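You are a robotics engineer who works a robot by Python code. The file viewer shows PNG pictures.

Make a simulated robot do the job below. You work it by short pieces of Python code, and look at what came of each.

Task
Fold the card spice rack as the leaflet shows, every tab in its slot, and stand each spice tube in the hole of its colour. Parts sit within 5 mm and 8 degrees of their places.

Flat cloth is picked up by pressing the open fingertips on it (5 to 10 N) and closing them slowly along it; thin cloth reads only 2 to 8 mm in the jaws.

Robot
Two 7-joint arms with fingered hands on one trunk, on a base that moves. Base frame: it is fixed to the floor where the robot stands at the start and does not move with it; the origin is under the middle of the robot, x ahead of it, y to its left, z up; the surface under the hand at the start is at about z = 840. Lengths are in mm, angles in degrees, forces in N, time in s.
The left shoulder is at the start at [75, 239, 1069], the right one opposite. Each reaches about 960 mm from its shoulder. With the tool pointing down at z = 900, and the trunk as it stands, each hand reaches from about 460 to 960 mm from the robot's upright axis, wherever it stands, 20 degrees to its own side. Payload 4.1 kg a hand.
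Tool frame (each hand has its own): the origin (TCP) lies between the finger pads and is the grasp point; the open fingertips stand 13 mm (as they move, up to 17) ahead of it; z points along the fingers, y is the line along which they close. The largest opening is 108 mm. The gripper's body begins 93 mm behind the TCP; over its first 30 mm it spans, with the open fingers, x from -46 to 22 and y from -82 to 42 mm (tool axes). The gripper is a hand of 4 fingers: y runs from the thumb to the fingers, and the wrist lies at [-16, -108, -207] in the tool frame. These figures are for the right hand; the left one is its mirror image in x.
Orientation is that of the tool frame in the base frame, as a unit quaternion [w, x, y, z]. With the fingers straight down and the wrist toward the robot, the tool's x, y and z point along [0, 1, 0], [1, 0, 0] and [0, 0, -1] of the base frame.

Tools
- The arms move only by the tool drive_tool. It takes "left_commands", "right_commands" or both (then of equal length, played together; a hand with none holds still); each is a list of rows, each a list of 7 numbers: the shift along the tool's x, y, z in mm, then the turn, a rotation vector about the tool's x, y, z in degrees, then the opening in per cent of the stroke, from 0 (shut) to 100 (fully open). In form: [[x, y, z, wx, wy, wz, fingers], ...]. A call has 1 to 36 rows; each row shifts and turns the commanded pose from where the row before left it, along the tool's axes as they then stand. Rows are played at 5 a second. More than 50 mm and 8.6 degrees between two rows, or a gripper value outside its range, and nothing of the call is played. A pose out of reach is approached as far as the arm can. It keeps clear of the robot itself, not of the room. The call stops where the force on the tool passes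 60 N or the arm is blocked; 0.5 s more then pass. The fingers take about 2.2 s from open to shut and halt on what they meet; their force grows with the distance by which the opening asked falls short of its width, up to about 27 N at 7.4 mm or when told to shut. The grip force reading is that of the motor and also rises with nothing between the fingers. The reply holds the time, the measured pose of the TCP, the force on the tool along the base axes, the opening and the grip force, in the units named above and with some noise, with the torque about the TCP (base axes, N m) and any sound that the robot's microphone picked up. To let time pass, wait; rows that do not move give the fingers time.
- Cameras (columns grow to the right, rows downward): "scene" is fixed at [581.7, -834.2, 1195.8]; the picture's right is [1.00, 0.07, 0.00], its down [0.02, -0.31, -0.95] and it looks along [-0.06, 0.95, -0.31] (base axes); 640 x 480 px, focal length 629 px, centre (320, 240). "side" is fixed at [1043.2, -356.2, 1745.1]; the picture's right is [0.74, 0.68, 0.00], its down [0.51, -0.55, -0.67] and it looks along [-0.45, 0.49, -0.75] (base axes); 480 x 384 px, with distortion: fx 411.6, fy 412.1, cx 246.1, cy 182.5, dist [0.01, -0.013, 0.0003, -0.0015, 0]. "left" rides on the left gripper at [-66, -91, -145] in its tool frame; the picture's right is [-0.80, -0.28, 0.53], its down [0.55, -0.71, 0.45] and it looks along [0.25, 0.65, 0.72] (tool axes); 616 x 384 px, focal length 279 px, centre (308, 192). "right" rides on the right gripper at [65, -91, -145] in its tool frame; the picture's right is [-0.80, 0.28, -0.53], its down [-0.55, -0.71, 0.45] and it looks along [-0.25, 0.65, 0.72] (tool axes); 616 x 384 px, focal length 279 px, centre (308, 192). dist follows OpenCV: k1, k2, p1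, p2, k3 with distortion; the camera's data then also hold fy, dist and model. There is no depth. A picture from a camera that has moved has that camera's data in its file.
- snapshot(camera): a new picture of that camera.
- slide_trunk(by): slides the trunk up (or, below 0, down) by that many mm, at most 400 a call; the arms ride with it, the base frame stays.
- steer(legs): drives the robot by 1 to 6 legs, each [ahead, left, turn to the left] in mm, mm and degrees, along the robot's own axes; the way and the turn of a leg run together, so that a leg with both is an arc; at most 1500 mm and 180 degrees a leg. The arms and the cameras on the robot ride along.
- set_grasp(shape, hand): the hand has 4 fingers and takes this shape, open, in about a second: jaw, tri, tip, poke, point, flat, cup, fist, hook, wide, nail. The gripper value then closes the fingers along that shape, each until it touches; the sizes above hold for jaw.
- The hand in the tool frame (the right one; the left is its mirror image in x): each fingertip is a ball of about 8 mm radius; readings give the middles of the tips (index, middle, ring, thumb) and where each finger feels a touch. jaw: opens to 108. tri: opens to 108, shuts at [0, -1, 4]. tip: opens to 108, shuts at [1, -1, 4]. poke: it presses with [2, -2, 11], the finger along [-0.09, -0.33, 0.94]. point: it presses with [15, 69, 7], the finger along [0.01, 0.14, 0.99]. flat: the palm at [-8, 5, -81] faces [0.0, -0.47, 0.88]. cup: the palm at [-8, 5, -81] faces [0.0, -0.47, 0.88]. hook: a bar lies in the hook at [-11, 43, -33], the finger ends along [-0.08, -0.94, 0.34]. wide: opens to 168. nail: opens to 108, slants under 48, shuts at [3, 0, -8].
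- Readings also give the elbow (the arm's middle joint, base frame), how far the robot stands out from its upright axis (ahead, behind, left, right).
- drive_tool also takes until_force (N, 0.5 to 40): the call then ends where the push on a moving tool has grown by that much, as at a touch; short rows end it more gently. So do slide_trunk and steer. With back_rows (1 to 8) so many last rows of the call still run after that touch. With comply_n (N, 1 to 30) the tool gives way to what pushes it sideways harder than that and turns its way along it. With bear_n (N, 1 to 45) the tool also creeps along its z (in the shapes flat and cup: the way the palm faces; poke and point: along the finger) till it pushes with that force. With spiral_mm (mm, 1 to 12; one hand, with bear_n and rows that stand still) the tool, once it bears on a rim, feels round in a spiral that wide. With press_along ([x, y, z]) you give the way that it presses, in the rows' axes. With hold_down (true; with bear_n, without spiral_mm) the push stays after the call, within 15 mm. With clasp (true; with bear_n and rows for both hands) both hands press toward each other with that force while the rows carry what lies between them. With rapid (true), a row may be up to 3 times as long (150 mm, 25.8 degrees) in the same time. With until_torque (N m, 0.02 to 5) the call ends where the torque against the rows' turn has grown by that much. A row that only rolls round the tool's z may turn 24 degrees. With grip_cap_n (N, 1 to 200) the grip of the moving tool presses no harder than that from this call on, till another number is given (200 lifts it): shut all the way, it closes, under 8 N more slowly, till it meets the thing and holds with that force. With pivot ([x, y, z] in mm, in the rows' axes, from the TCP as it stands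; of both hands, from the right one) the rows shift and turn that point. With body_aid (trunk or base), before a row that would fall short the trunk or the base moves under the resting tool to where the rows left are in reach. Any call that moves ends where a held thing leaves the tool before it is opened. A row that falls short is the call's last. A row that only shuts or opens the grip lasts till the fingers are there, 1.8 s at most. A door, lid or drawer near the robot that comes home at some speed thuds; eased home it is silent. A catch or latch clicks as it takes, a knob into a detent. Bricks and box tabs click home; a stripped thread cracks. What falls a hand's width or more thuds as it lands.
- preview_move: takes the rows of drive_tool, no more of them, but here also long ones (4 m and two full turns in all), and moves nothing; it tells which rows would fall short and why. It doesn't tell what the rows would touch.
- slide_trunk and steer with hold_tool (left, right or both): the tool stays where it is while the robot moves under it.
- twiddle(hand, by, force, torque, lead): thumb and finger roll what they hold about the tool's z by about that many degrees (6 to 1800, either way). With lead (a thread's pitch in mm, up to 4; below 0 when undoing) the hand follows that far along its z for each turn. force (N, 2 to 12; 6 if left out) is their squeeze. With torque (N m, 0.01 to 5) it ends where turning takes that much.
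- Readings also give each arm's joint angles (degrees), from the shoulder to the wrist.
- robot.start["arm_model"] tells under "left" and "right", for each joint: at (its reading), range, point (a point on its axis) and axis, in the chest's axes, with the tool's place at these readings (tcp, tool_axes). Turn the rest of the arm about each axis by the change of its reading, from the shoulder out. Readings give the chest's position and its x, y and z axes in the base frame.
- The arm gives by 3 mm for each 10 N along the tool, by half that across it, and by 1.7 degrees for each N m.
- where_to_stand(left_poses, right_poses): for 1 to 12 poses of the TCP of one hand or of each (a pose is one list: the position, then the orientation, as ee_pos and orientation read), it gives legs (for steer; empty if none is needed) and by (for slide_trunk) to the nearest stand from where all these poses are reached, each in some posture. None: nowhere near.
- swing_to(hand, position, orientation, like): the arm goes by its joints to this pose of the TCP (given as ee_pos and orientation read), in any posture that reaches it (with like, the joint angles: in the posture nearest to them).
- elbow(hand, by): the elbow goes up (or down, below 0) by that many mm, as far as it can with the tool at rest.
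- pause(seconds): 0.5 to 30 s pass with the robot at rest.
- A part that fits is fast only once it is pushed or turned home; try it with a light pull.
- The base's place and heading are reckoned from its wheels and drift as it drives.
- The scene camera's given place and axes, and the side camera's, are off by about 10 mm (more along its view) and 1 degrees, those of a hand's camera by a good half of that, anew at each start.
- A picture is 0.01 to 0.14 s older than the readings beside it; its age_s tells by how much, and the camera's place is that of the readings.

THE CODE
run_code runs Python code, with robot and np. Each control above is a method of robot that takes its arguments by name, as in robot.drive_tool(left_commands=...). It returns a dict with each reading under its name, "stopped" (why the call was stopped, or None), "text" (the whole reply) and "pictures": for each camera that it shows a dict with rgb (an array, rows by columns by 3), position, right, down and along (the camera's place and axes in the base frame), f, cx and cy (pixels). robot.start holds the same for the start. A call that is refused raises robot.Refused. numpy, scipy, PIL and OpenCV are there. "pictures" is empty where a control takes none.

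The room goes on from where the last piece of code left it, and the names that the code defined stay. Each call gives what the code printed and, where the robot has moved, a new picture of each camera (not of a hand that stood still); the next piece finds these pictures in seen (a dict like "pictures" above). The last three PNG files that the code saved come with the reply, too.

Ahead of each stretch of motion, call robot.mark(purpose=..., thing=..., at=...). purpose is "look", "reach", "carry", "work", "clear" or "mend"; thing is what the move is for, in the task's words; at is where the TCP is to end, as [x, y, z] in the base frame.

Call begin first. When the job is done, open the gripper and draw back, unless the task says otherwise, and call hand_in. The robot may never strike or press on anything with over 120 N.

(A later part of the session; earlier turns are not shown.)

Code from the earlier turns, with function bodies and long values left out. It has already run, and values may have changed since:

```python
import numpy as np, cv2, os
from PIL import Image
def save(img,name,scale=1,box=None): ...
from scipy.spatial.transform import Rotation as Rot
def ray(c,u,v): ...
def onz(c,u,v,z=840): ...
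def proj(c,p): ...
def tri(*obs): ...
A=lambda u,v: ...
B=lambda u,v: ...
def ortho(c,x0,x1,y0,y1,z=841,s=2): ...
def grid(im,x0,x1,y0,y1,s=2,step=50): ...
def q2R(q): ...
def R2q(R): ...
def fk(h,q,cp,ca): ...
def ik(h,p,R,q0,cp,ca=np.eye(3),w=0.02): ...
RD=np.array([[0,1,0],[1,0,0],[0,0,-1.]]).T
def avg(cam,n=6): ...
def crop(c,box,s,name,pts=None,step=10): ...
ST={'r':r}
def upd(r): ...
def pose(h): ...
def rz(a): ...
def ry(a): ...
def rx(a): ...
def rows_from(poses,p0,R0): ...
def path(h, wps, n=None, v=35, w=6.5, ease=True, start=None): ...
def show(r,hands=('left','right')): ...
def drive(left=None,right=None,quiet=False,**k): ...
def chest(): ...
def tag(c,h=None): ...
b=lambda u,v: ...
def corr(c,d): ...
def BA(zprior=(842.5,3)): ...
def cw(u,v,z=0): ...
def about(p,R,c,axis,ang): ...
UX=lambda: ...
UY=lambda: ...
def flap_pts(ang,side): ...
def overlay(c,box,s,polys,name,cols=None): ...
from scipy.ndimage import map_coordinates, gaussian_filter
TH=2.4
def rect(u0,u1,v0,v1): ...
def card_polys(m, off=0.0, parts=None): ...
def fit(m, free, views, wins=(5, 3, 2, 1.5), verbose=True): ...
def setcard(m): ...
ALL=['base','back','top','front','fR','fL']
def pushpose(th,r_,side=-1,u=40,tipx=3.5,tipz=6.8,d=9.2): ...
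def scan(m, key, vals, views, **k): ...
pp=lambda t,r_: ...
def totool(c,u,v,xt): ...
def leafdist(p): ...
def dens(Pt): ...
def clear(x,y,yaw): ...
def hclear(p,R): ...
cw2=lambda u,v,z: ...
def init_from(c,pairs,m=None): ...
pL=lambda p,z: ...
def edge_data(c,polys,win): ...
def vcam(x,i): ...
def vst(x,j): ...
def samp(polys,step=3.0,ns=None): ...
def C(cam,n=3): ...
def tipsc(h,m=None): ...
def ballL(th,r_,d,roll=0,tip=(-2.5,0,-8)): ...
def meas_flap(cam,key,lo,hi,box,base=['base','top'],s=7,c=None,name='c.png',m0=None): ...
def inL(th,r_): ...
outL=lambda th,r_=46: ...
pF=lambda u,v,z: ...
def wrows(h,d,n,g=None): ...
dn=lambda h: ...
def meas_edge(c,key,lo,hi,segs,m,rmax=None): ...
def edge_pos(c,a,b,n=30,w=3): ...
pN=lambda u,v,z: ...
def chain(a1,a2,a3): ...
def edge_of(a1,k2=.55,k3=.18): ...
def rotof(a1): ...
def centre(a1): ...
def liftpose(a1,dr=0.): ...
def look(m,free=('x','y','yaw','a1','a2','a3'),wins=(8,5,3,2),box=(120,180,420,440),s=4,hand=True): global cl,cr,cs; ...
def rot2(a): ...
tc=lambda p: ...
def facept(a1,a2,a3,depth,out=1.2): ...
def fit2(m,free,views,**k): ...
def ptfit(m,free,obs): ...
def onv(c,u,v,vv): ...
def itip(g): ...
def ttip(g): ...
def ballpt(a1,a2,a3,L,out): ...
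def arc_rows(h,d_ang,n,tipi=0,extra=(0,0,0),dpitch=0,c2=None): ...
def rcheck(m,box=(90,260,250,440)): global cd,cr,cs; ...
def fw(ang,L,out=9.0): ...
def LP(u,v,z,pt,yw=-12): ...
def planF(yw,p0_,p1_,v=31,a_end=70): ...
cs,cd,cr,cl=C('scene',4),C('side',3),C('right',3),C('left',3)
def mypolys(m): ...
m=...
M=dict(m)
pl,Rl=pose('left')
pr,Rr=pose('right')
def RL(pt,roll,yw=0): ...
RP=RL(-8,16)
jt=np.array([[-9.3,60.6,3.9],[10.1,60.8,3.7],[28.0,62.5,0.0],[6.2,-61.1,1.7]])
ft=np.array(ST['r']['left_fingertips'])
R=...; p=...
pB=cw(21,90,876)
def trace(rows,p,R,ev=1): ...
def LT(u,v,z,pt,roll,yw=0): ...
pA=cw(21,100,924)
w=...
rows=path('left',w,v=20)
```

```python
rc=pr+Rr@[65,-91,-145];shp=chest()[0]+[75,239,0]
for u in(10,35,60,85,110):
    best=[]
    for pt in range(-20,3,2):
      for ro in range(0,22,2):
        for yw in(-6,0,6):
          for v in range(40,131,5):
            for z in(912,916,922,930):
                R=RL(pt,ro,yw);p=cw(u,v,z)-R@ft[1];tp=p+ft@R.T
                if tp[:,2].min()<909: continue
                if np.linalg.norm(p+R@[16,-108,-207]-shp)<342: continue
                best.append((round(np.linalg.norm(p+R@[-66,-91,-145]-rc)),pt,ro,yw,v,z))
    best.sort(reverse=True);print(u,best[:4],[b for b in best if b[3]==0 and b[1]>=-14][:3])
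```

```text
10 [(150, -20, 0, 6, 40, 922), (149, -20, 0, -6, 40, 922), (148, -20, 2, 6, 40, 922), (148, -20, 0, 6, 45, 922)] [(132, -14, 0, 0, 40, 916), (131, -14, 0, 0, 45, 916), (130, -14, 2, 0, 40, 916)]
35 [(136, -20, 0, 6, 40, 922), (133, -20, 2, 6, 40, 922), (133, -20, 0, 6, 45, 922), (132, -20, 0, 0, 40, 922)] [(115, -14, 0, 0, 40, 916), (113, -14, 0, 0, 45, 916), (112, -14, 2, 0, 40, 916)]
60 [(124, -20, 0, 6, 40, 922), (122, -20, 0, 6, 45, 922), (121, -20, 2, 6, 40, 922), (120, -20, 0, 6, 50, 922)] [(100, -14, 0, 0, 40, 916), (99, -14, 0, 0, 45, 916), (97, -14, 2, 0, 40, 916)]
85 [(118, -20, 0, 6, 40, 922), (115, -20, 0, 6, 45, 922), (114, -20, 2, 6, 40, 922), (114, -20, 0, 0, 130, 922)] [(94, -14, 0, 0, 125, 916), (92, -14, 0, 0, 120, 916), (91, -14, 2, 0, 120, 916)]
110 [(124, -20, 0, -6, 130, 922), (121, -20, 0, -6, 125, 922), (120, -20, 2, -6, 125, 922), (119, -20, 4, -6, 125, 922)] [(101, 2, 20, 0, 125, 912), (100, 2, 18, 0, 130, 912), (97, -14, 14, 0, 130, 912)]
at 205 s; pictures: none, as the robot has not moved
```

```python
pA=cw(21,104,924)
w=[LT(-24,29,861,-3,0),LT(-35,32,874,-3,0),LT(-28,38,896,-5,0),LT(8,56,916,-10,0),LT(60,100,920,-14,3),LT(112,128,930,-13,11),(pA,RP,100)]
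rows=path('left',w,v=20)
print(len(rows),robot.preview_move(left_commands=rows)['text'].split('\n')[0]);trace(rows,pl,Rl)
print(robot.preview_move(left_commands=rows+path('left',[(pB,RP,100),(cw(42,90,868),RP,100)],start=(pA,RP)))['text'].split('\n')[0])
```

```text
17 every row is in reach
1 [-133.   16.  834.] mid [-20.  29. 860.] thumb [-80.   3. 867.] cam 152 sh 384
2 [-143.   19.  839.] mid [-30.  31. 865.] thumb [-90.   5. 872.] cam 157 sh 376
3 [-147.   21.  851.] mid [-35.  32. 878.] thumb [-95.   7. 884.] cam 154 sh 368
4 [-141.   26.  865.] mid [-29.  37. 895.] thumb [-89.  12. 900.] cam 145 sh 361
5 [-129.   32.  871.] mid [-18.  43. 905.] thumb [-79.  18. 907.] cam 136 sh 357
6 [-112.   39.  876.] mid [ -2.  51. 913.] thumb [-63.  25. 913.] cam 123 sh 355
7 [-95.  48. 876.] mid [ 13.  60. 917.] thumb [-48.  34. 916.] cam 112 sh 352
8 [-80.  59. 876.] mid [ 27.  72. 918.] thumb [-33.  46. 916.] cam 102 sh 348
9 [-66.  72. 875.] mid [ 41.  85. 918.] thumb [-19.  59. 916.] cam 95 sh 343
10 [-51.  83. 874.] mid [ 55.  97. 919.] thumb [ -5.  71. 916.] cam 91 sh 340
11 [-34.  93. 875.] mid [ 72. 108. 920.] thumb [ 11.  82. 917.] cam 85 sh 339
12 [-17. 102. 878.] mid [ 90. 119. 922.] thumb [ 29.  93. 921.] cam 81 sh 338
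13 [ -2. 108. 884.] mid [105. 126. 927.] thumb [ 44. 101. 927.] cam 81 sh 340
14 [  8. 108. 890.] mid [115. 128. 931.] thumb [ 54. 102. 933.] cam 80 sh 342
15 [ 14. 106. 900.] mid [122. 127. 938.] thumb [ 61. 102. 942.] cam 77 sh 344
16 [ 18. 105. 913.] mid [128. 126. 947.] thumb [ 67. 101. 953.] cam 78 sh 345
17 [ 21. 104. 924.] mid [131. 125. 955.] thumb [ 70. 101. 963.] cam 81 sh 345
every row is in reach
at 205 s; pictures: scene, side
```

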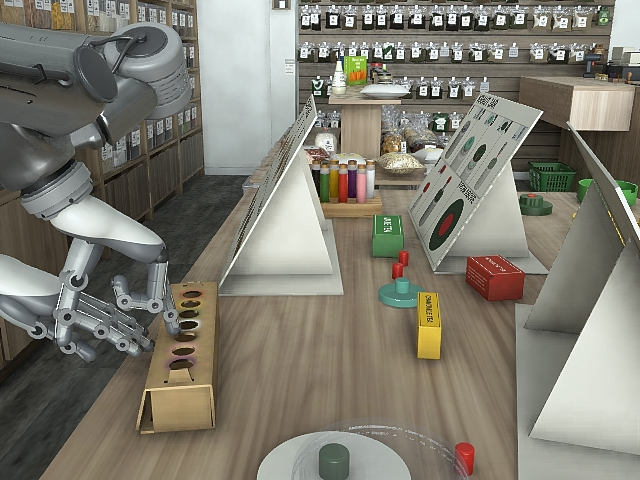

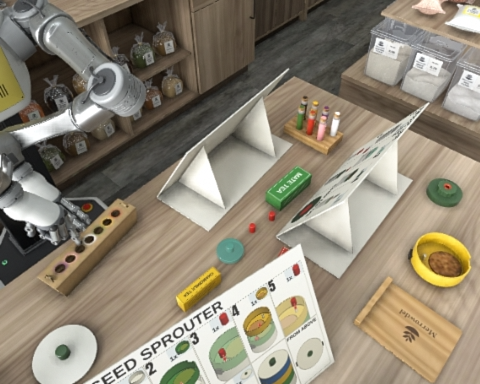

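```python
robot.mark(purpose='reach',thing='front and back wall of the spice rack',at=pB.tolist())
r=drive(left=rows)
if r['stopped'] is None:
    r=upd(robot.set_grasp(shape='jaw',hand='left'));show(r,['left'])
def rfit(m,extra=()):
    global cs,cd,cr,cl
    cs,cd,cr,cl=C('scene',3),C('side',2),C('right',2),C('left',2)
    m=fit(m,['x','y','yaw'],[(cs,['top','back','fR'],TH),(cr,['top'],TH)],wins=(6,4,2),verbose=False)
    m=fit(m,['x','y','yaw','a1','a2','a3'],[(cs,['top','back','fR','front'],TH),(cr,['top'],TH)],wins=(6,3,2,1.5))
    overlay(cs,(105,340,235,440),9,card_polys(m,0,ALL)+card_polys(m,TH,['top','front','back']),'a.png',[(255,0,0)])
    print('L',tipsc('left',m).round(1).tolist(),'R',tipsc('right',m)[0].round(1),ST['r']['right_ft_force'])
    return m
M2=rfit(dict(M,a3=45))
```

```text
t 208.9 stopped None
left [338.7 -87.1 923.6] z [0.19, -0.24, -0.95] F [-0.7, 0.7, 0.1] w 103.6 g 0.0 elbow [216.2, 266.5, 1234.4] q [87.1, 52.5, -110.7, 139.7, 19.4, -81.0, 143.3]
   tips [[436.3, -68.2, 967.0], [440.6, -46.0, 951.1], [427.9, -23.0, 952.7], [387.6, -80.1, 963.1]]
  > right_still pressing with: 8
  > right_touch: [[2.8, 64.4, 10.4], -, -, -]
  > left joints allow a turn about the tool's z of: [360.0, -50.0]
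t 209.8 stopped None
left [338.5 -87.1 923.3] z [0.19, -0.24, -0.95] F [0.3, -0.2, 0.5] w 103.2 g 0.0 elbow [216.2, 266.5, 1234.4] q [87.0, 52.5, -110.7, 139.7, 19.4, -81.1, 143.3]
   tips [[402.7, -81.1, 932.6], [399.9, -63.6, 924.9], [395.8, -45.7, 925.0], [282.5, -95.1, 910.7]]
  > right_still pressing with: 8
  > right_touch: [[3.1, 63.4, 9.7], -, -, -]
{'x': 334.82, 'y': -194.64, 'yaw': 11.49, 'a1': 88.79, 'a2': 91.08, 'a3': 48.87} n [312, 106] med 0.25
L [[89.1, 97.8, 932.6], [89.9, 115.5, 924.9], [89.4, 133.8, 925.0], [-31.5, 108.0, 910.7]] R [ 27.1 -19.7 902. ] [-0.8, -0.7, 5.8]
at 210 s; pictures: scene, left, side, a.png
```

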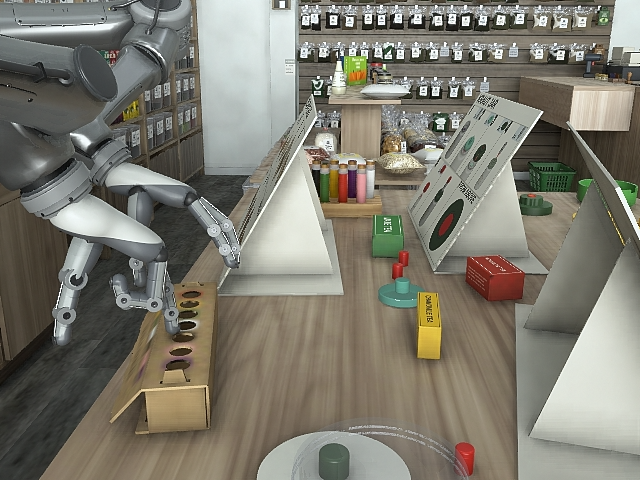

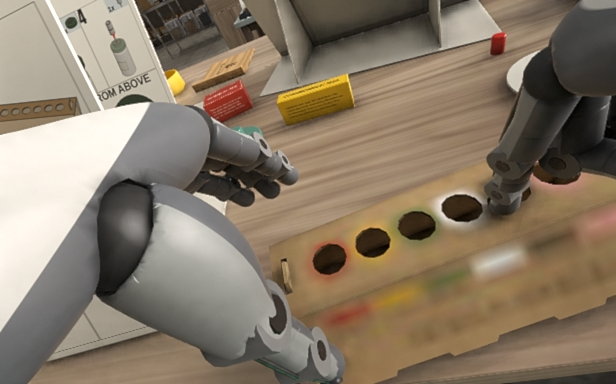

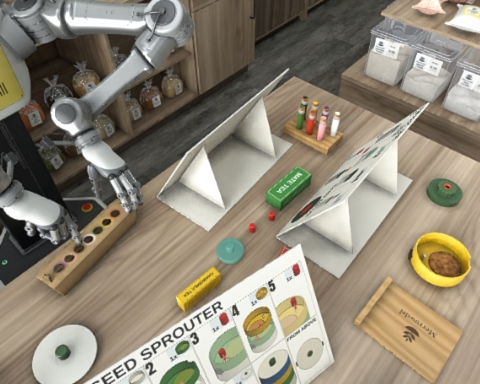

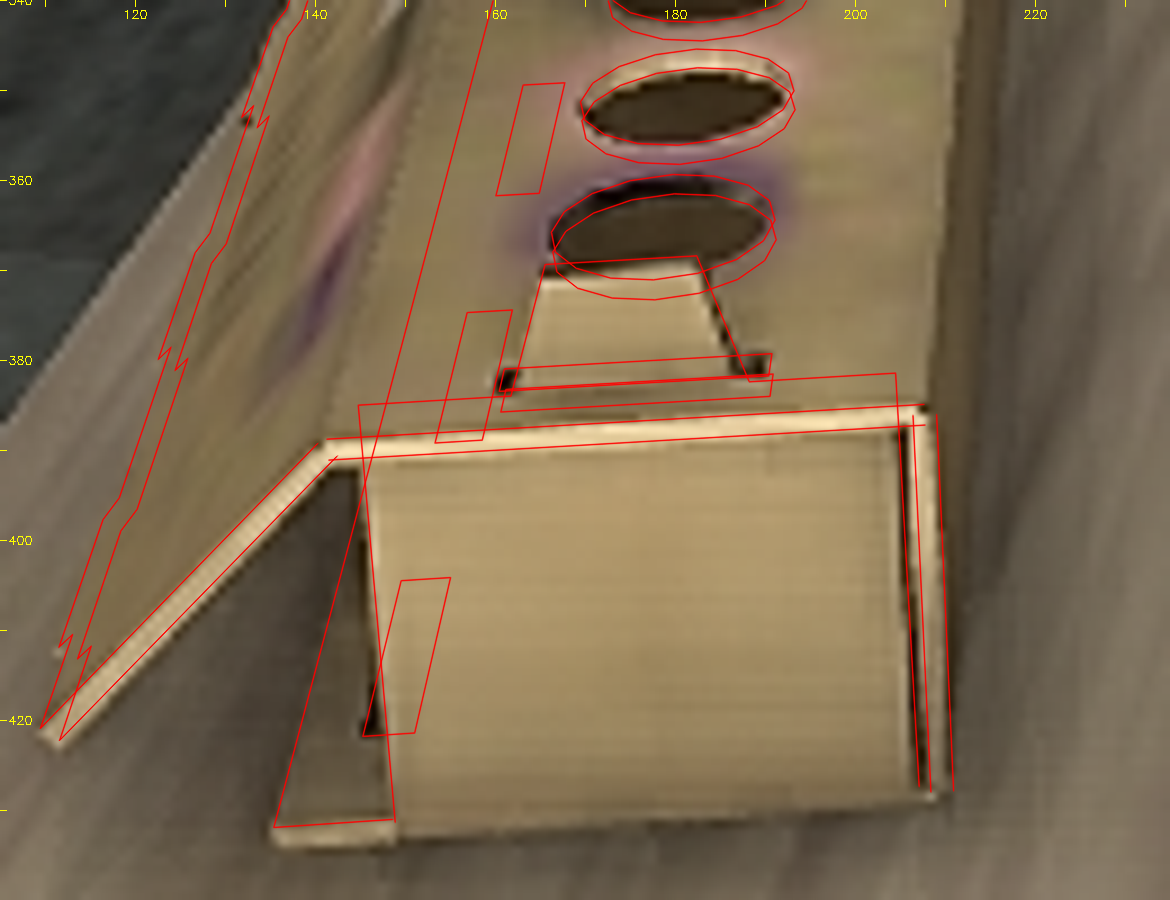

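```python
M=dict(M2);setcard(M)
jt=np.array(ST['r']['left_fingertips']);print(jt)
RP=RL(-7,16)
pB=cw(-37,93,870)-RP@jt[3];print(tc(pB),[tc(pB+RP@t).round(1) for t in jt])
rows=path('left',[(pB+[0,0,22]+3*UY()+1*UX(),RP,100),(pB,RP,100)],v=12)
n=len(rows);rr=[[0]*6+[90]]*(n-5)+wrows('right',[0,0,6.5/5],5)
print(n,robot.preview_move(left_commands=rows,right_commands=rr)['text'].split('\n')[0])
robot.mark(purpose='reach',thing='front and back wall of the spice rack',at=pB.tolist())
r=drive(left=rows,right=rr)
M2=rfit(dict(M,a2=87));crop(cl,(150,0,616,330),2,'b.png');crop(cs,(100,180,260,360),6,'c.png');
```

```text
[[ -9.4  64.4   2. ]
 [  9.7  64.9   4.5]
 [ 27.3  65.2  -0.7]
 [  6.9 -57.5   3.2]]
[ 19.7  89.2 881.7] [array([ 83.8,  81.8, 889.9]), array([ 84.6,  99.4, 882.3]), array([ 84.3, 117.8, 882.5]), array([-37.,  93., 870.])]
6 every row is in reach
t 212.2 stopped None
left [ 337.1 -104.2  883.1] z [0.17, -0.24, -0.95] F [0.4, 0.5, 0.9] w 103.9 g 0.1 elbow [230.9, 246.0, 1199.7] q [83.3, 47.4, -112.1, 135.6, 16.7, -81.6, 145.2]
   tips [[398.9, -98.4, 888.2], [395.4, -81.2, 883.2], [392.0, -64.4, 882.1], [276.9, -113.1, 872.6]]
right [ 317.8 -238.   915.8] z [-0.1, -0.1, -0.99] F [0.0, 0.1, 1.6] w 97.8 g 0.1 elbow [206.7, -601.2, 1232.0] q [83.8, 54.2, -82.8, 115.1, -113.7, 60.6, -126.9]
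   tips [[364.1, -208.7, 902.9], [324.7, -243.3, 967.5], [331.9, -258.3, 977.0], [274.7, -273.7, 920.2]]
  > right_touch: [[2.1, 60.2, 10.7], -, -, -]
  > left joints allow a turn about the tool's z of: [360.0, -50.0]
  > right joints allow a turn about the tool's z of: [340.0, -20.0]
{'x': 334.6, 'y': -194.08, 'yaw': 11.49, 'a1': 89.75, 'a2': 87.27, 'a3': 48.16} n [312, 100] med 0.26
L [[82.1, 81.0, 888.2], [82.0, 98.6, 883.2], [82.1, 115.6, 882.1], [-40.4, 90.9, 872.6]] R [ 26.  -20.3 902.9] [0.0, 0.1, 1.6]
at 212 s; pictures: scene, right, left, side, a.png, b.png, c.png
```

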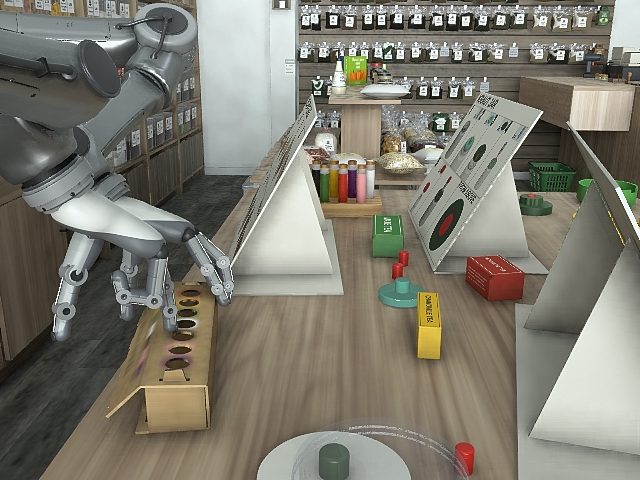

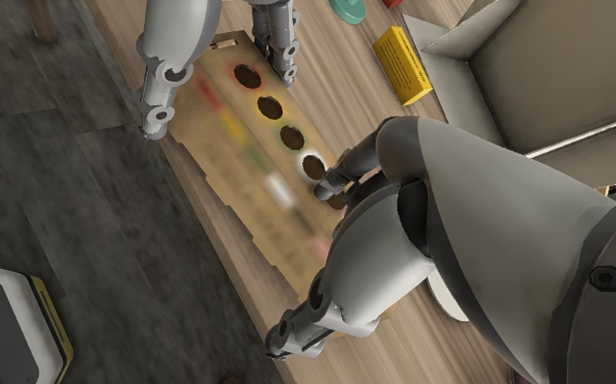

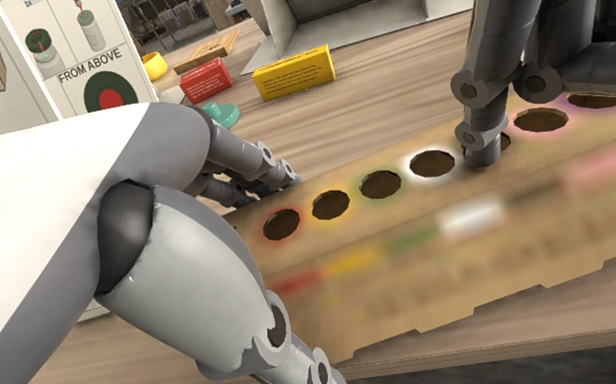

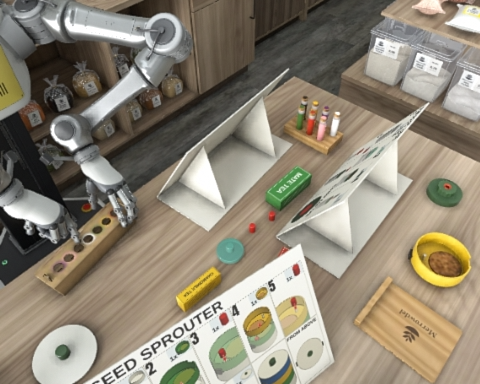

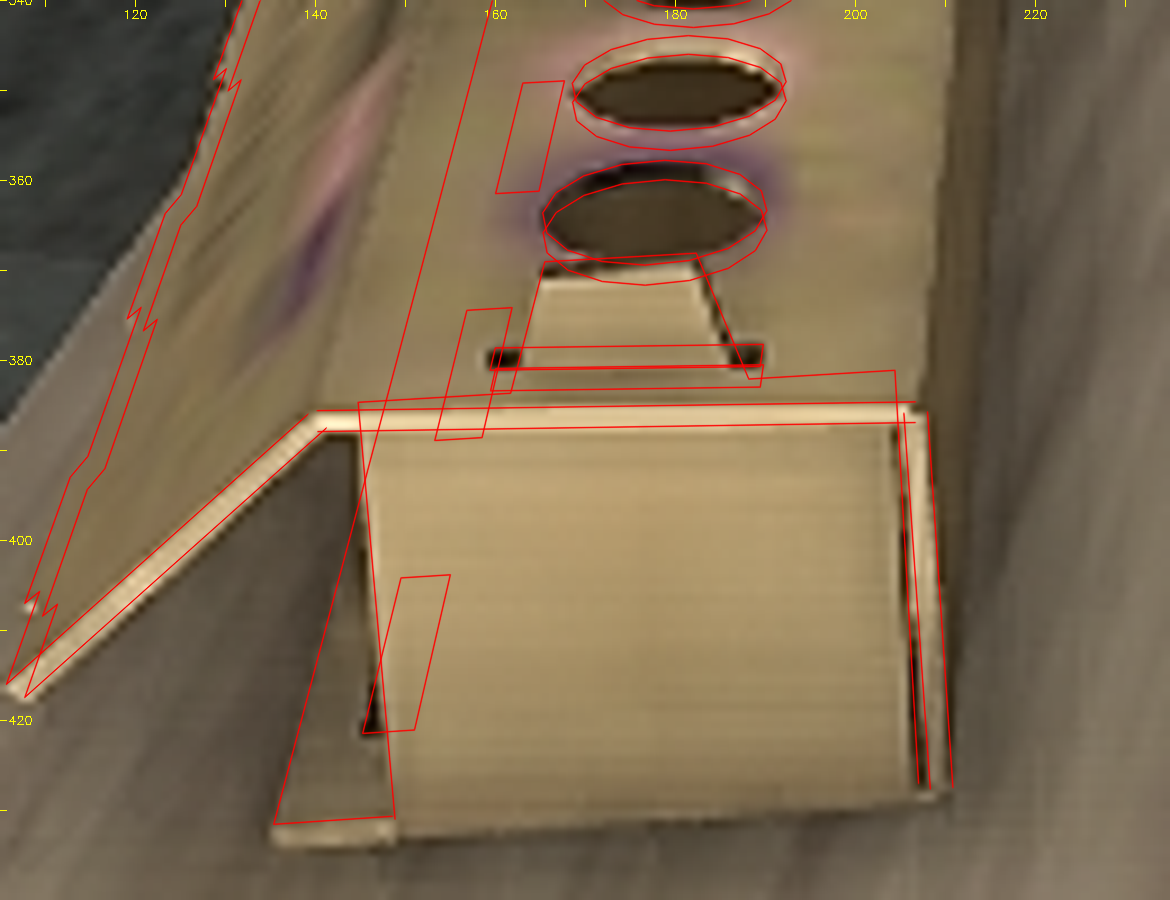

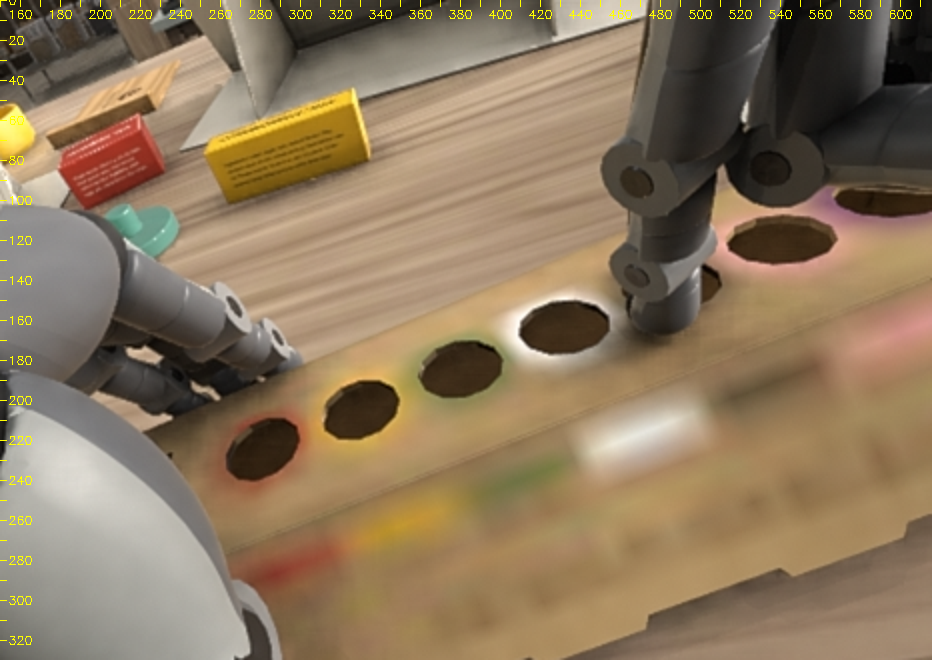

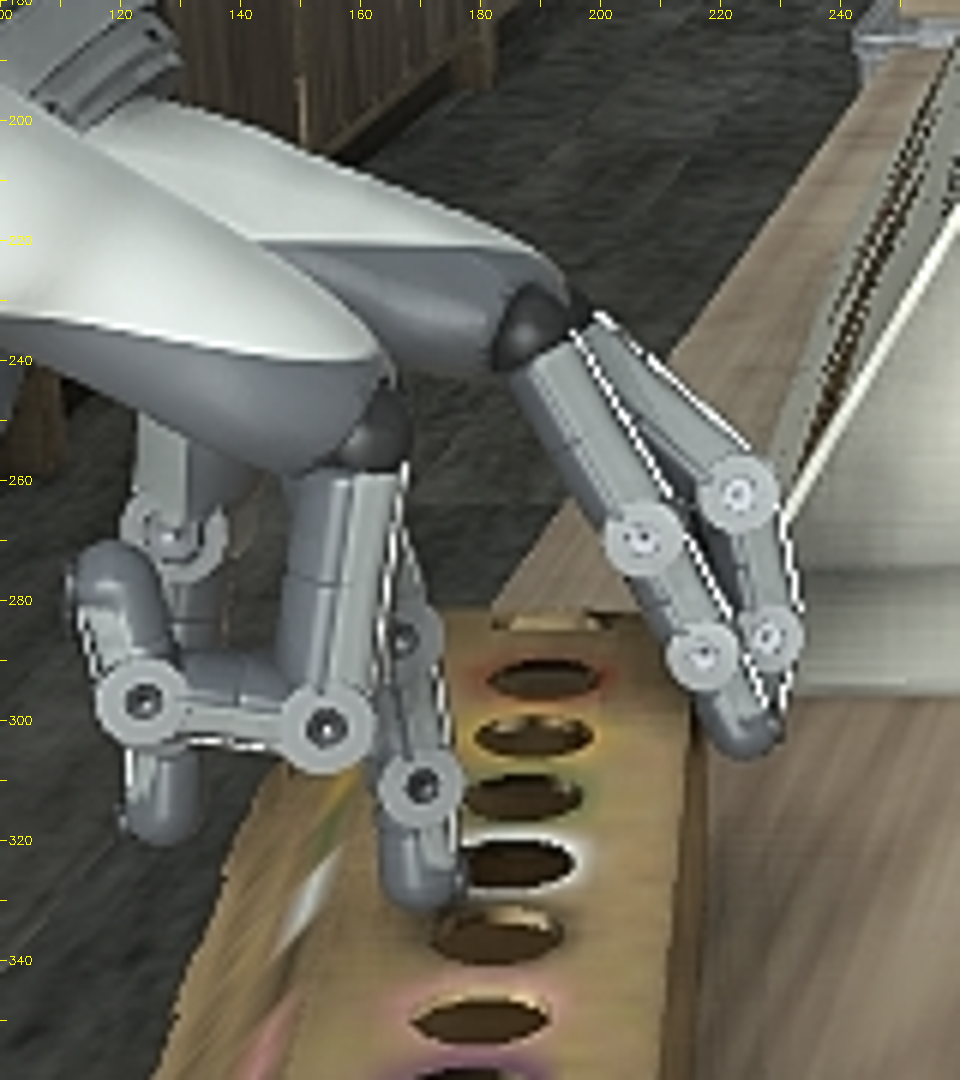

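```python
M=dict(M2);setcard(M)
def jthumb(g):
    s=g/100;return np.array([-1+7.5*s,-(8.5+52.7*s),3-s+21*s*(1-s)])
pl,Rl=pose('left');RP=Rl
key=np.array([(-40.4,872.6),(-26.4,872),(-18,866.4),(-9.5,863.3)])
us=[-36,-31,-26.4,-23,-19.5,-16,-12.5,-9.5];poses=[]
for u in us:
    z=np.interp(u,key[:,0],key[:,1]);fu=np.interp(u,[-40,-26,-15],[82,80.5,80]);g=((fu-u)/np.cos(np.radians(7))-17)/1.055
    poses.append((cw(u,91,z)-RP@jthumb(g),RP,g));print(round(g,1),tc(poses[-1][0]).round(1))
rows=rows_from(poses,pl,Rl)
rr=[[0]*6+[90]]*4+wrows('right',[0,0,1.5/4],4)
robot.mark(purpose='work',thing='front wall of the spice rack',at=poses[-1][0].tolist())
r=drive(left=rows,right=rr,grip_cap_n=9)
M2=rfit(dict(M,a2=86,a3=75));crop(cl,(150,0,616,384),2,'b.png');crop(cs,(100,180,260,360),6,'c.png');
```

```text
96.2 [ 22.5  88.4 883.5]
90.9 [ 24.6  88.9 883.9]
86.0 [ 26.5  89.4 884.1]
82.6 [ 28.1  89.7 882. ]
79.1 [ 29.7  90.  879.9]
75.6 [ 31.3  90.3 878.3]
72.2 [ 33.   90.5 877.1]
69.4 [ 34.4  90.8 876. ]
t 214.3 stopped None
left [347.5 -98.7 874.5] z [0.17, -0.24, -0.95] F [-0.8, 0.1, 1.2] w 100.2 g 5.7 elbow [229.6, 249.3, 1195.6] q [82.6, 48.0, -111.9, 133.5, 16.2, -79.4, 144.1]
   tips [[403.3, -94.9, 878.4], [401.3, -76.3, 873.3], [395.1, -60.0, 872.3], [299.3, -105.9, 863.7]]
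right [ 317.4 -237.9  918.5] z [-0.11, -0.11, -0.99] F [1.1, 0.0, -0.3] w 97.7 g 0.1 elbow [209.8, -605.3, 1232.6] q [83.9, 54.2, -82.7, 115.1, -113.5, 60.7, -127.0]
   tips [[363.9, -208.0, 907.0], [324.5, -243.1, 970.2], [331.7, -258.0, 979.7], [274.4, -273.5, 923.1]]
  > left_touch: [[-7.8, 45.6, -10.5], -, -, [7.3, -44.9, 9.3]]
  > left joints allow a turn about the tool's z of: [360.0, -50.0]
  > right joints allow a turn about the tool's z of: [340.0, -20.0]
{'x': 337.53, 'y': -193.52, 'yaw': 11.49, 'a1': 88.59, 'a2': 90.81, 'a3': 69.08} n [301, 86] med 0.26
L [[84.1, 83.6, 878.4], [85.8, 102.1, 873.3], [83.0, 119.4, 872.3], [-20.0, 93.5, 863.7]] R [ 23.  -19.4 907. ] [1.1, 0.0, -0.3]
at 214 s; pictures: scene, left, side, a.png, b.png, c.png
```

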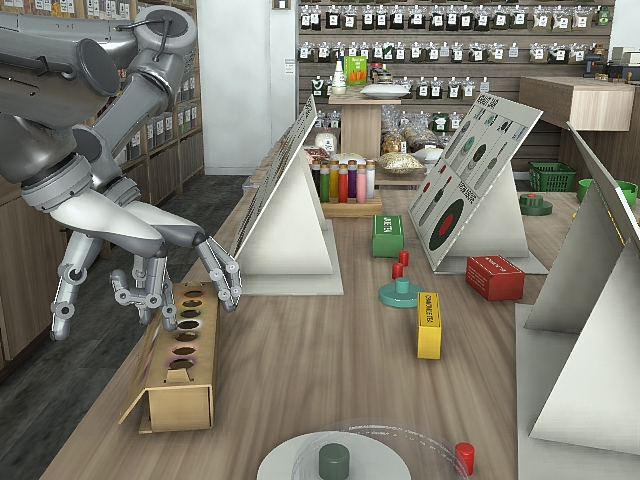

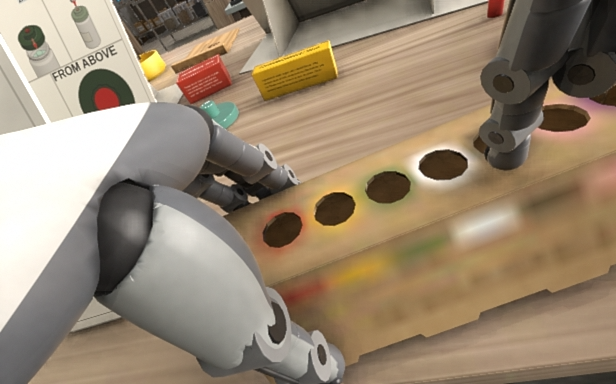

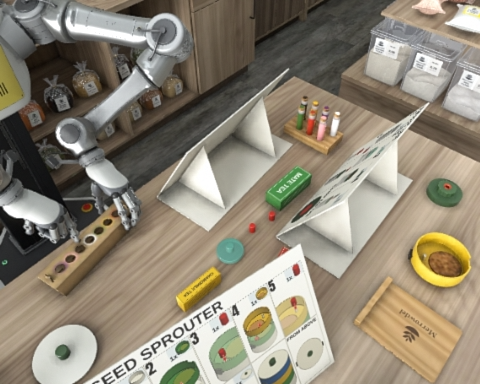

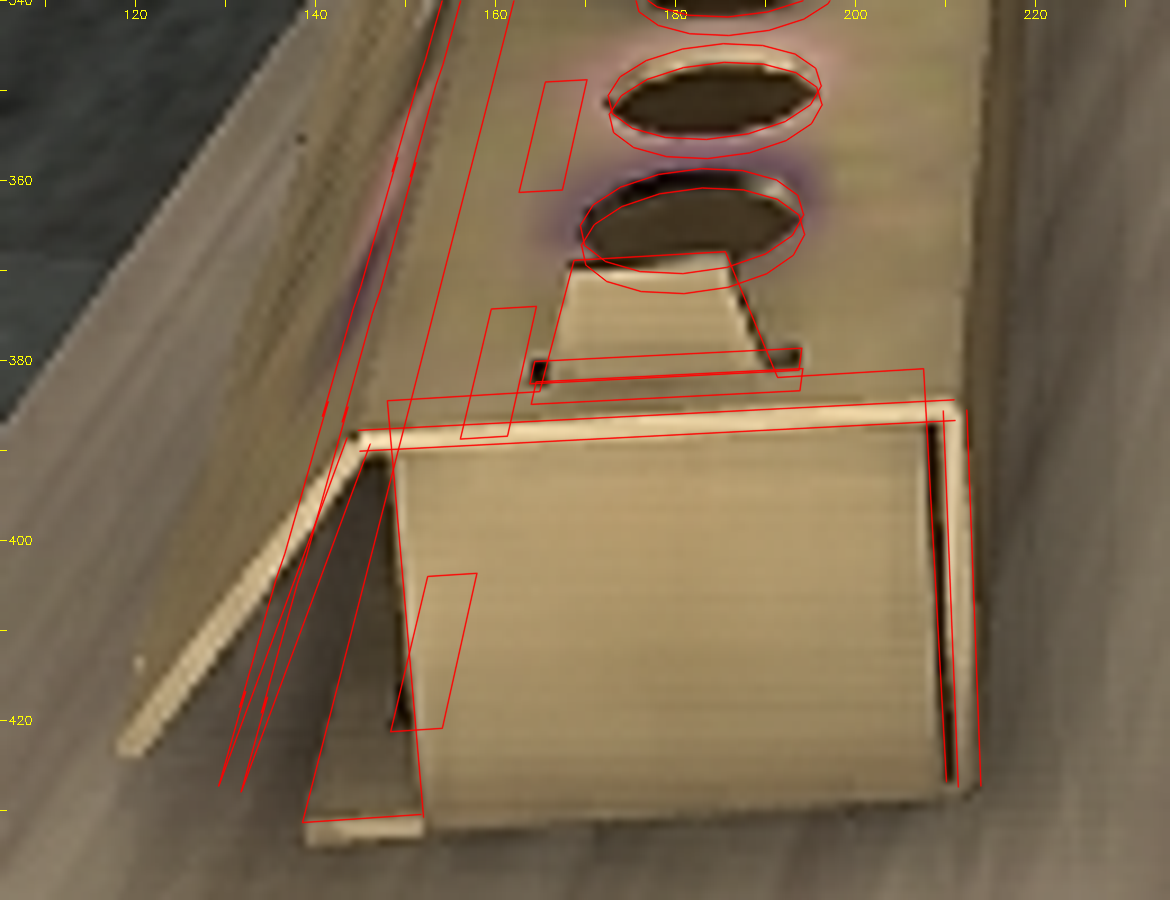

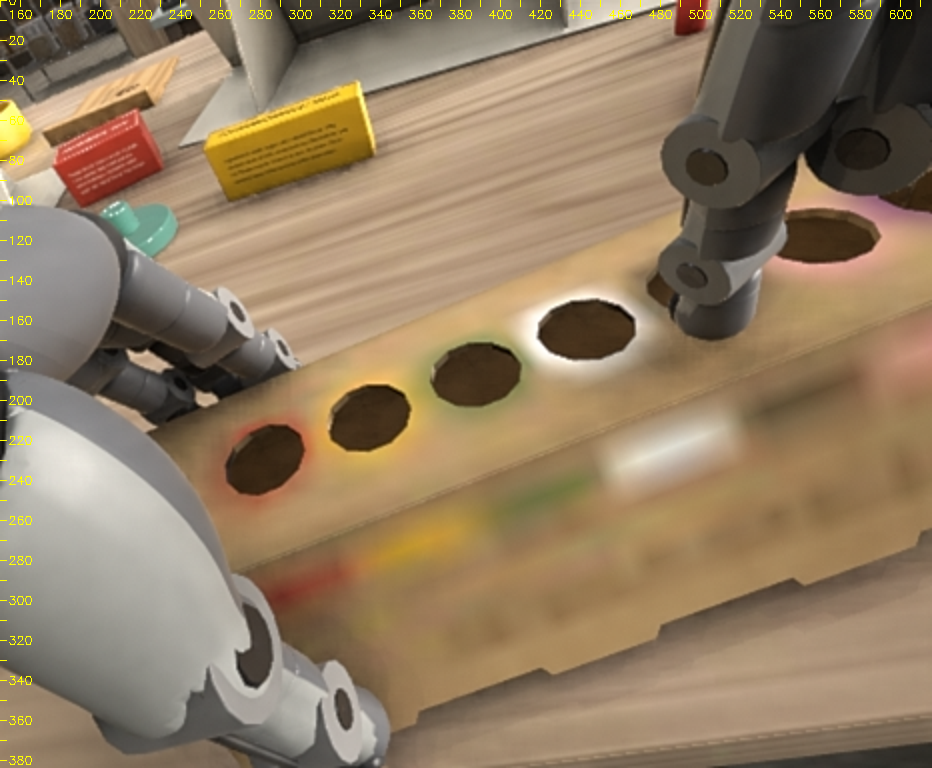

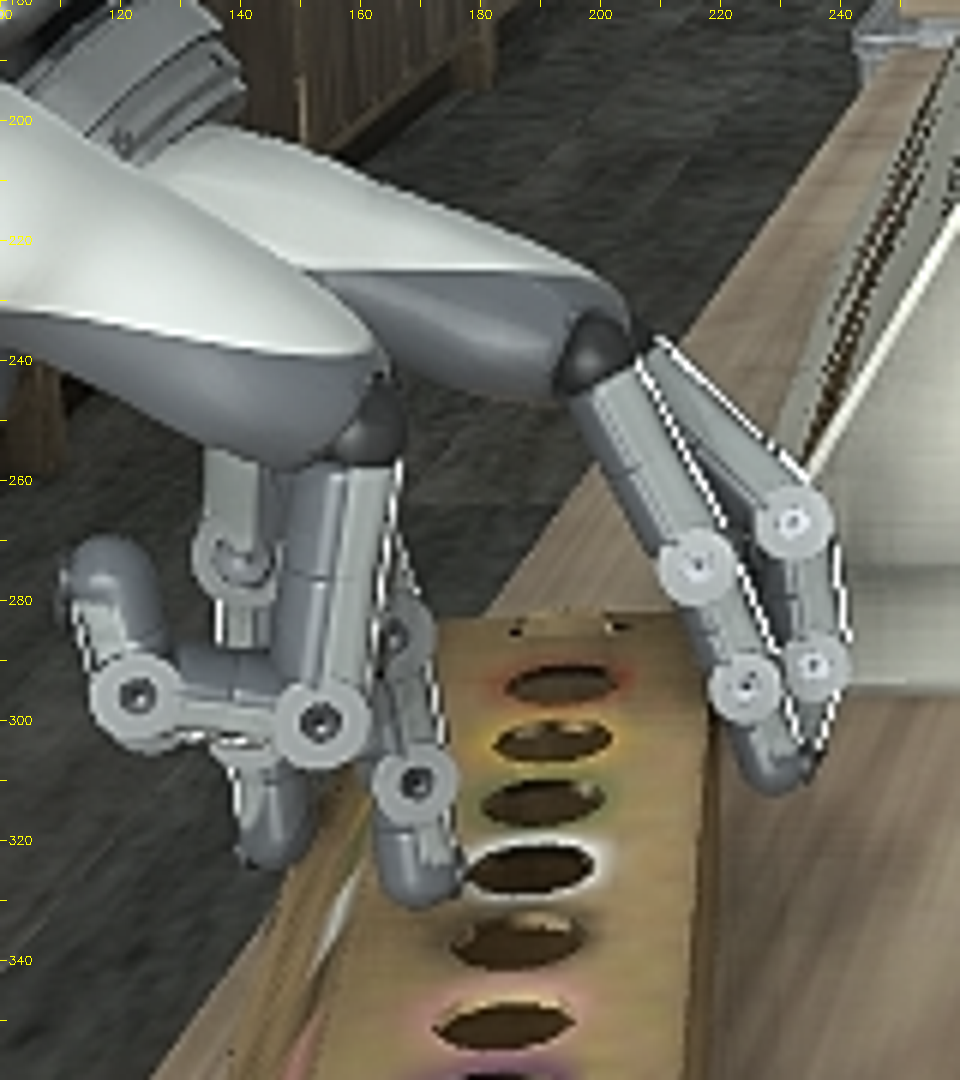

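```python
r=drive(left=[[0]*6+[66]]*5,grip_cap_n=12)
print(r['left_fingertips'],r['right_ft_force'])
M2=rfit(dict(M2,a3=60));crop(cs,(100,180,260,360),6,'c.png');
```

```text
t 215.8 stopped None
left [347.6 -98.8 874.5] z [0.17, -0.24, -0.96] F [-0.1, 0.4, 0.8] w 92.0 g 6.7 elbow [229.6, 249.3, 1195.6] q [82.6, 48.0, -111.9, 133.5, 16.2, -79.4, 144.1]
   tips [[401.1, -96.1, 877.7], [399.1, -77.2, 872.9], [391.7, -61.6, 872.7], [301.1, -105.5, 863.6]]
  > left_mean force: [-0.16, 0.14, 0.47]
  > left_touch: [[-9.1, 45.6, -12.3], -, [27.8, 45.1, -1.3], [7.2, -43.2, 7.1]]
  > right_mean force: [0.09, 0.02, 0.13]
  > left joints allow a turn about the tool's z of: [360.0, -50.0]
[[-9.1, 52.6, 5.5], [10.4, 54.6, 5.2], [26.7, 51.2, 0.4], [6.0, -47.7, 4.0]] [-0.7, -0.7, -0.1]
{'x': 338.16, 'y': -192.76, 'yaw': 11.39, 'a1': 88.93, 'a2': 88.14, 'a3': 72.34} n [296, 86] med 0.47
L [[80.8, 82.3, 877.7], [82.5, 101.2, 872.9], [78.4, 118.0, 872.7], [-19.1, 92.9, 863.6]] R [ 22.3 -19.9 906.8] [-0.7, -0.7, -0.1]
at 216 s; pictures: scene, left, side, a.png, c.png
```

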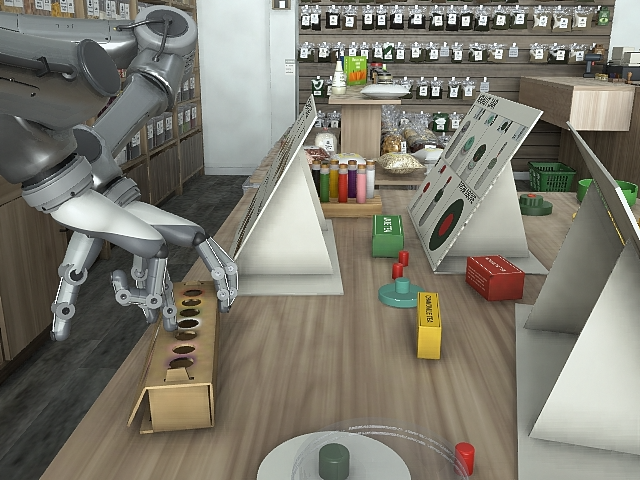

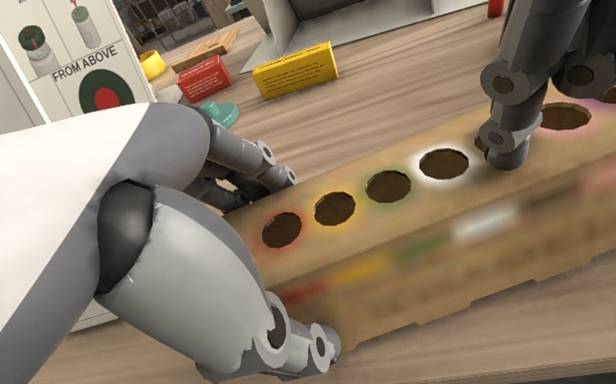

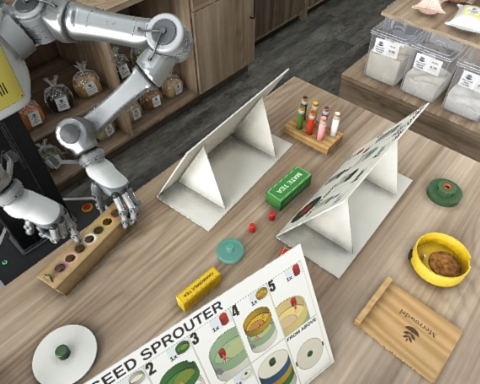

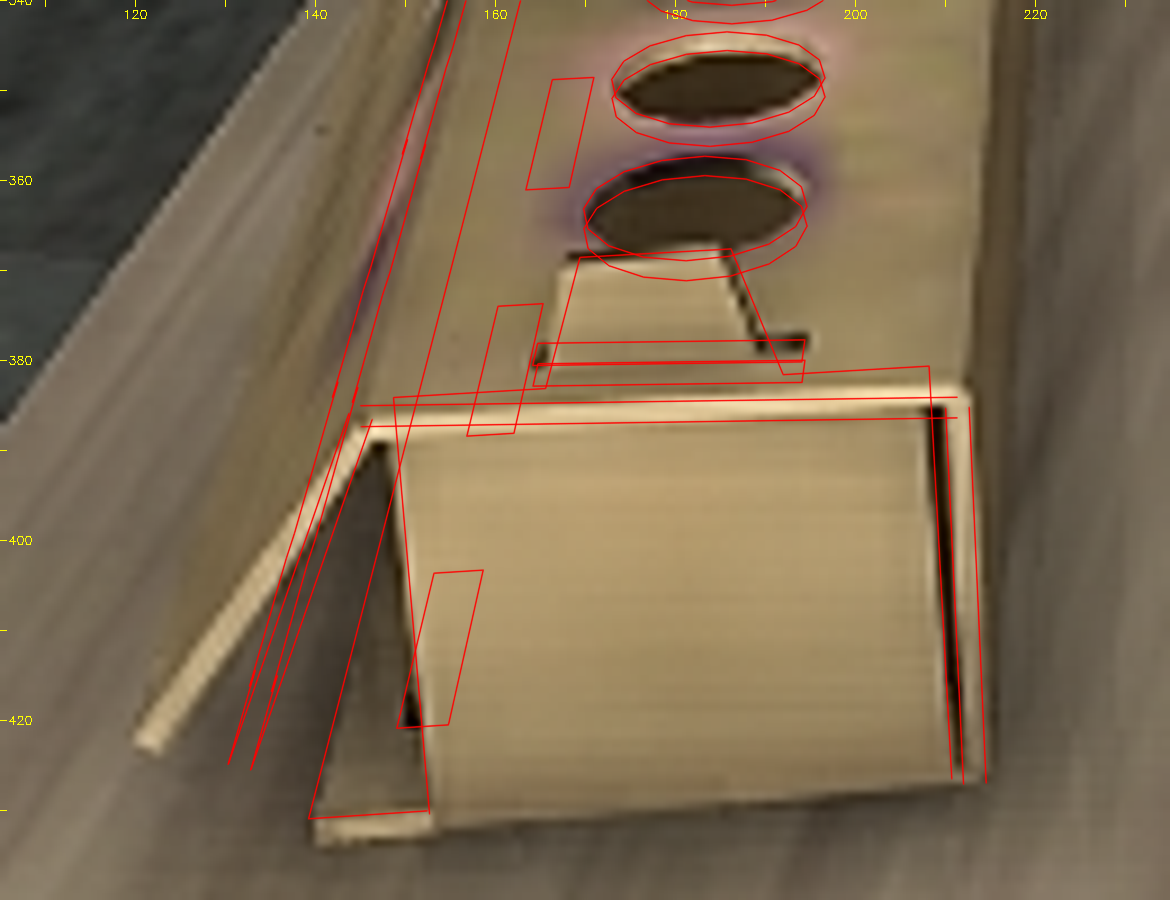

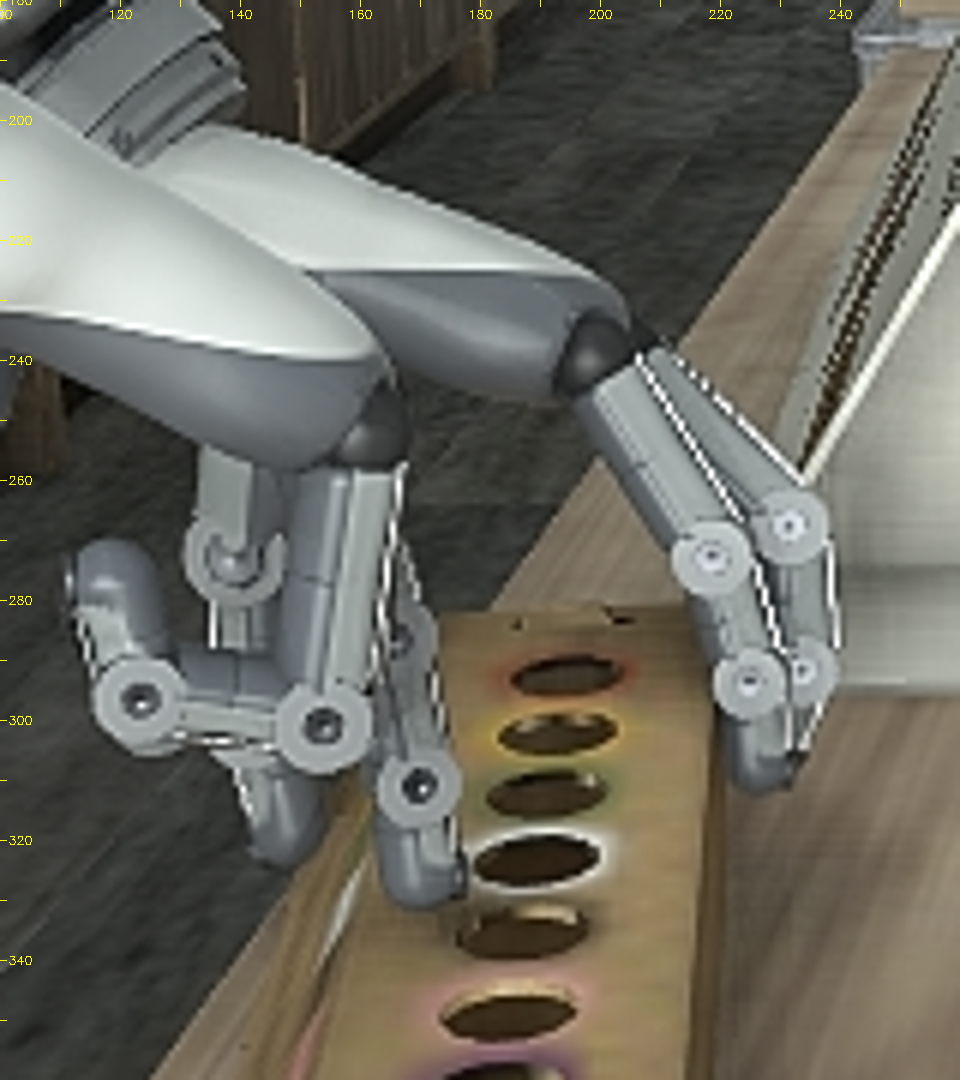

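```python
def wallang(m,c):
    # angle of the front wall's bright cut edge at the right end, by search
    im=c['rgb'].astype(float)[...,0];best=[]
    for a in np.arange(40,95,.5):
        mm=dict(m,a3=a);pl=card_polys(mm,TH/2,['front'])[0][-2:];uv=proj(c,pl[0]+(pl[1]-pl[0])*np.linspace(.05,.8,30)[:,None])
        best.append((map_coordinates(im,[uv[:,1]-.5,uv[:,0]-.5],order=1).mean(),a))
    return max(best)[1]
def rfit(m):
    global cs,cd,cr,cl
    cs,cd,cr,cl=C('scene',3),C('side',2),C('right',2),C('left',2)
    m=fit(m,['x','y','yaw'],[(cs,['top','back','fR'],TH),(cr,['top'],TH)],wins=(6,4,2),verbose=False)
    m=fit(m,['x','y','yaw','a1','a2'],[(cs,['top','back','fR'],TH),(cr,['top'],TH)],wins=(4,3,2,1.5))
    m['a3']=wallang(m,cs);print('a3',m['a3'],'sum',round(m['a1']+m['a2']+m['a3']-180,1))
    a=overlay(cs,(115,355,235,440),9,card_polys(m,0,ALL)+card_polys(m,TH,['top','front','back']),None,[(255,0,0)]);b=crop(cs,(115,355,235,440),9,None);Image.fromarray(np.vstack([a,b])).save('a.png')
    print('L',tipsc('left',m).round(1).tolist(),'R',tipsc('right',m)[0].round(1),ST['r']['right_ft_force'])
    return m
r=drive(left=[[0]*6+[58]]*6,grip_cap_n=18)
print(r['left_fingertips'],r['right_ft_force'])
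M2=rfit(dict(M2,a2=90));crop(cs,(100,180,260,360),6,'c.png');
```

```text
t 218.6 stopped None
left [347.8 -98.9 874. ] z [0.18, -0.24, -0.95] F [0.8, -0.3, -0.2] w 62.3 g 1.1 elbow [229.4, 249.8, 1195.2] q [82.5, 47.9, -111.9, 133.4, 16.1, -79.5, 144.2]
   tips [[388.3, -98.6, 875.8], [385.4, -80.5, 871.9], [381.0, -63.3, 870.5], [311.9, -105.0, 865.6]]
  > left_mean force: [0.4, 0.09, -0.24]
  > left_touch: [[-8.9, 33.4, 4.0], [9.2, 34.7, 3.3], [27.2, 34.2, -1.0], [4.3, -31.3, 3.9]]
  > right_mean force: [-0.35, -0.08, 1.11]
  > right_touch: [[0.1, 57.3, 10.0], -, -, -]
  > left joints allow a turn about the tool's z of: [360.0, -50.0]
[[-8.3, 39.3, 5.4], [10.3, 40.4, 4.2], [27.8, 40.1, 0.6], [3.8, -37.0, 3.1]] [0.8, 0.0, 0.1]
{'x': 333.4, 'y': -195.27, 'yaw': 12.09, 'a1': 91.64, 'a2': 83.13} n [188, 82] med 0.44
a3 40.0 sum 34.8
L [[73.9, 83.1, 875.8], [74.9, 101.3, 871.9], [74.1, 119.1, 870.5], [-2.1, 92.8, 865.6]] R [ 27.1 -19.1 904.5] [0.8, 0.0, 0.1]
at 219 s; pictures: scene, right, left, side, a.png, c.png
```

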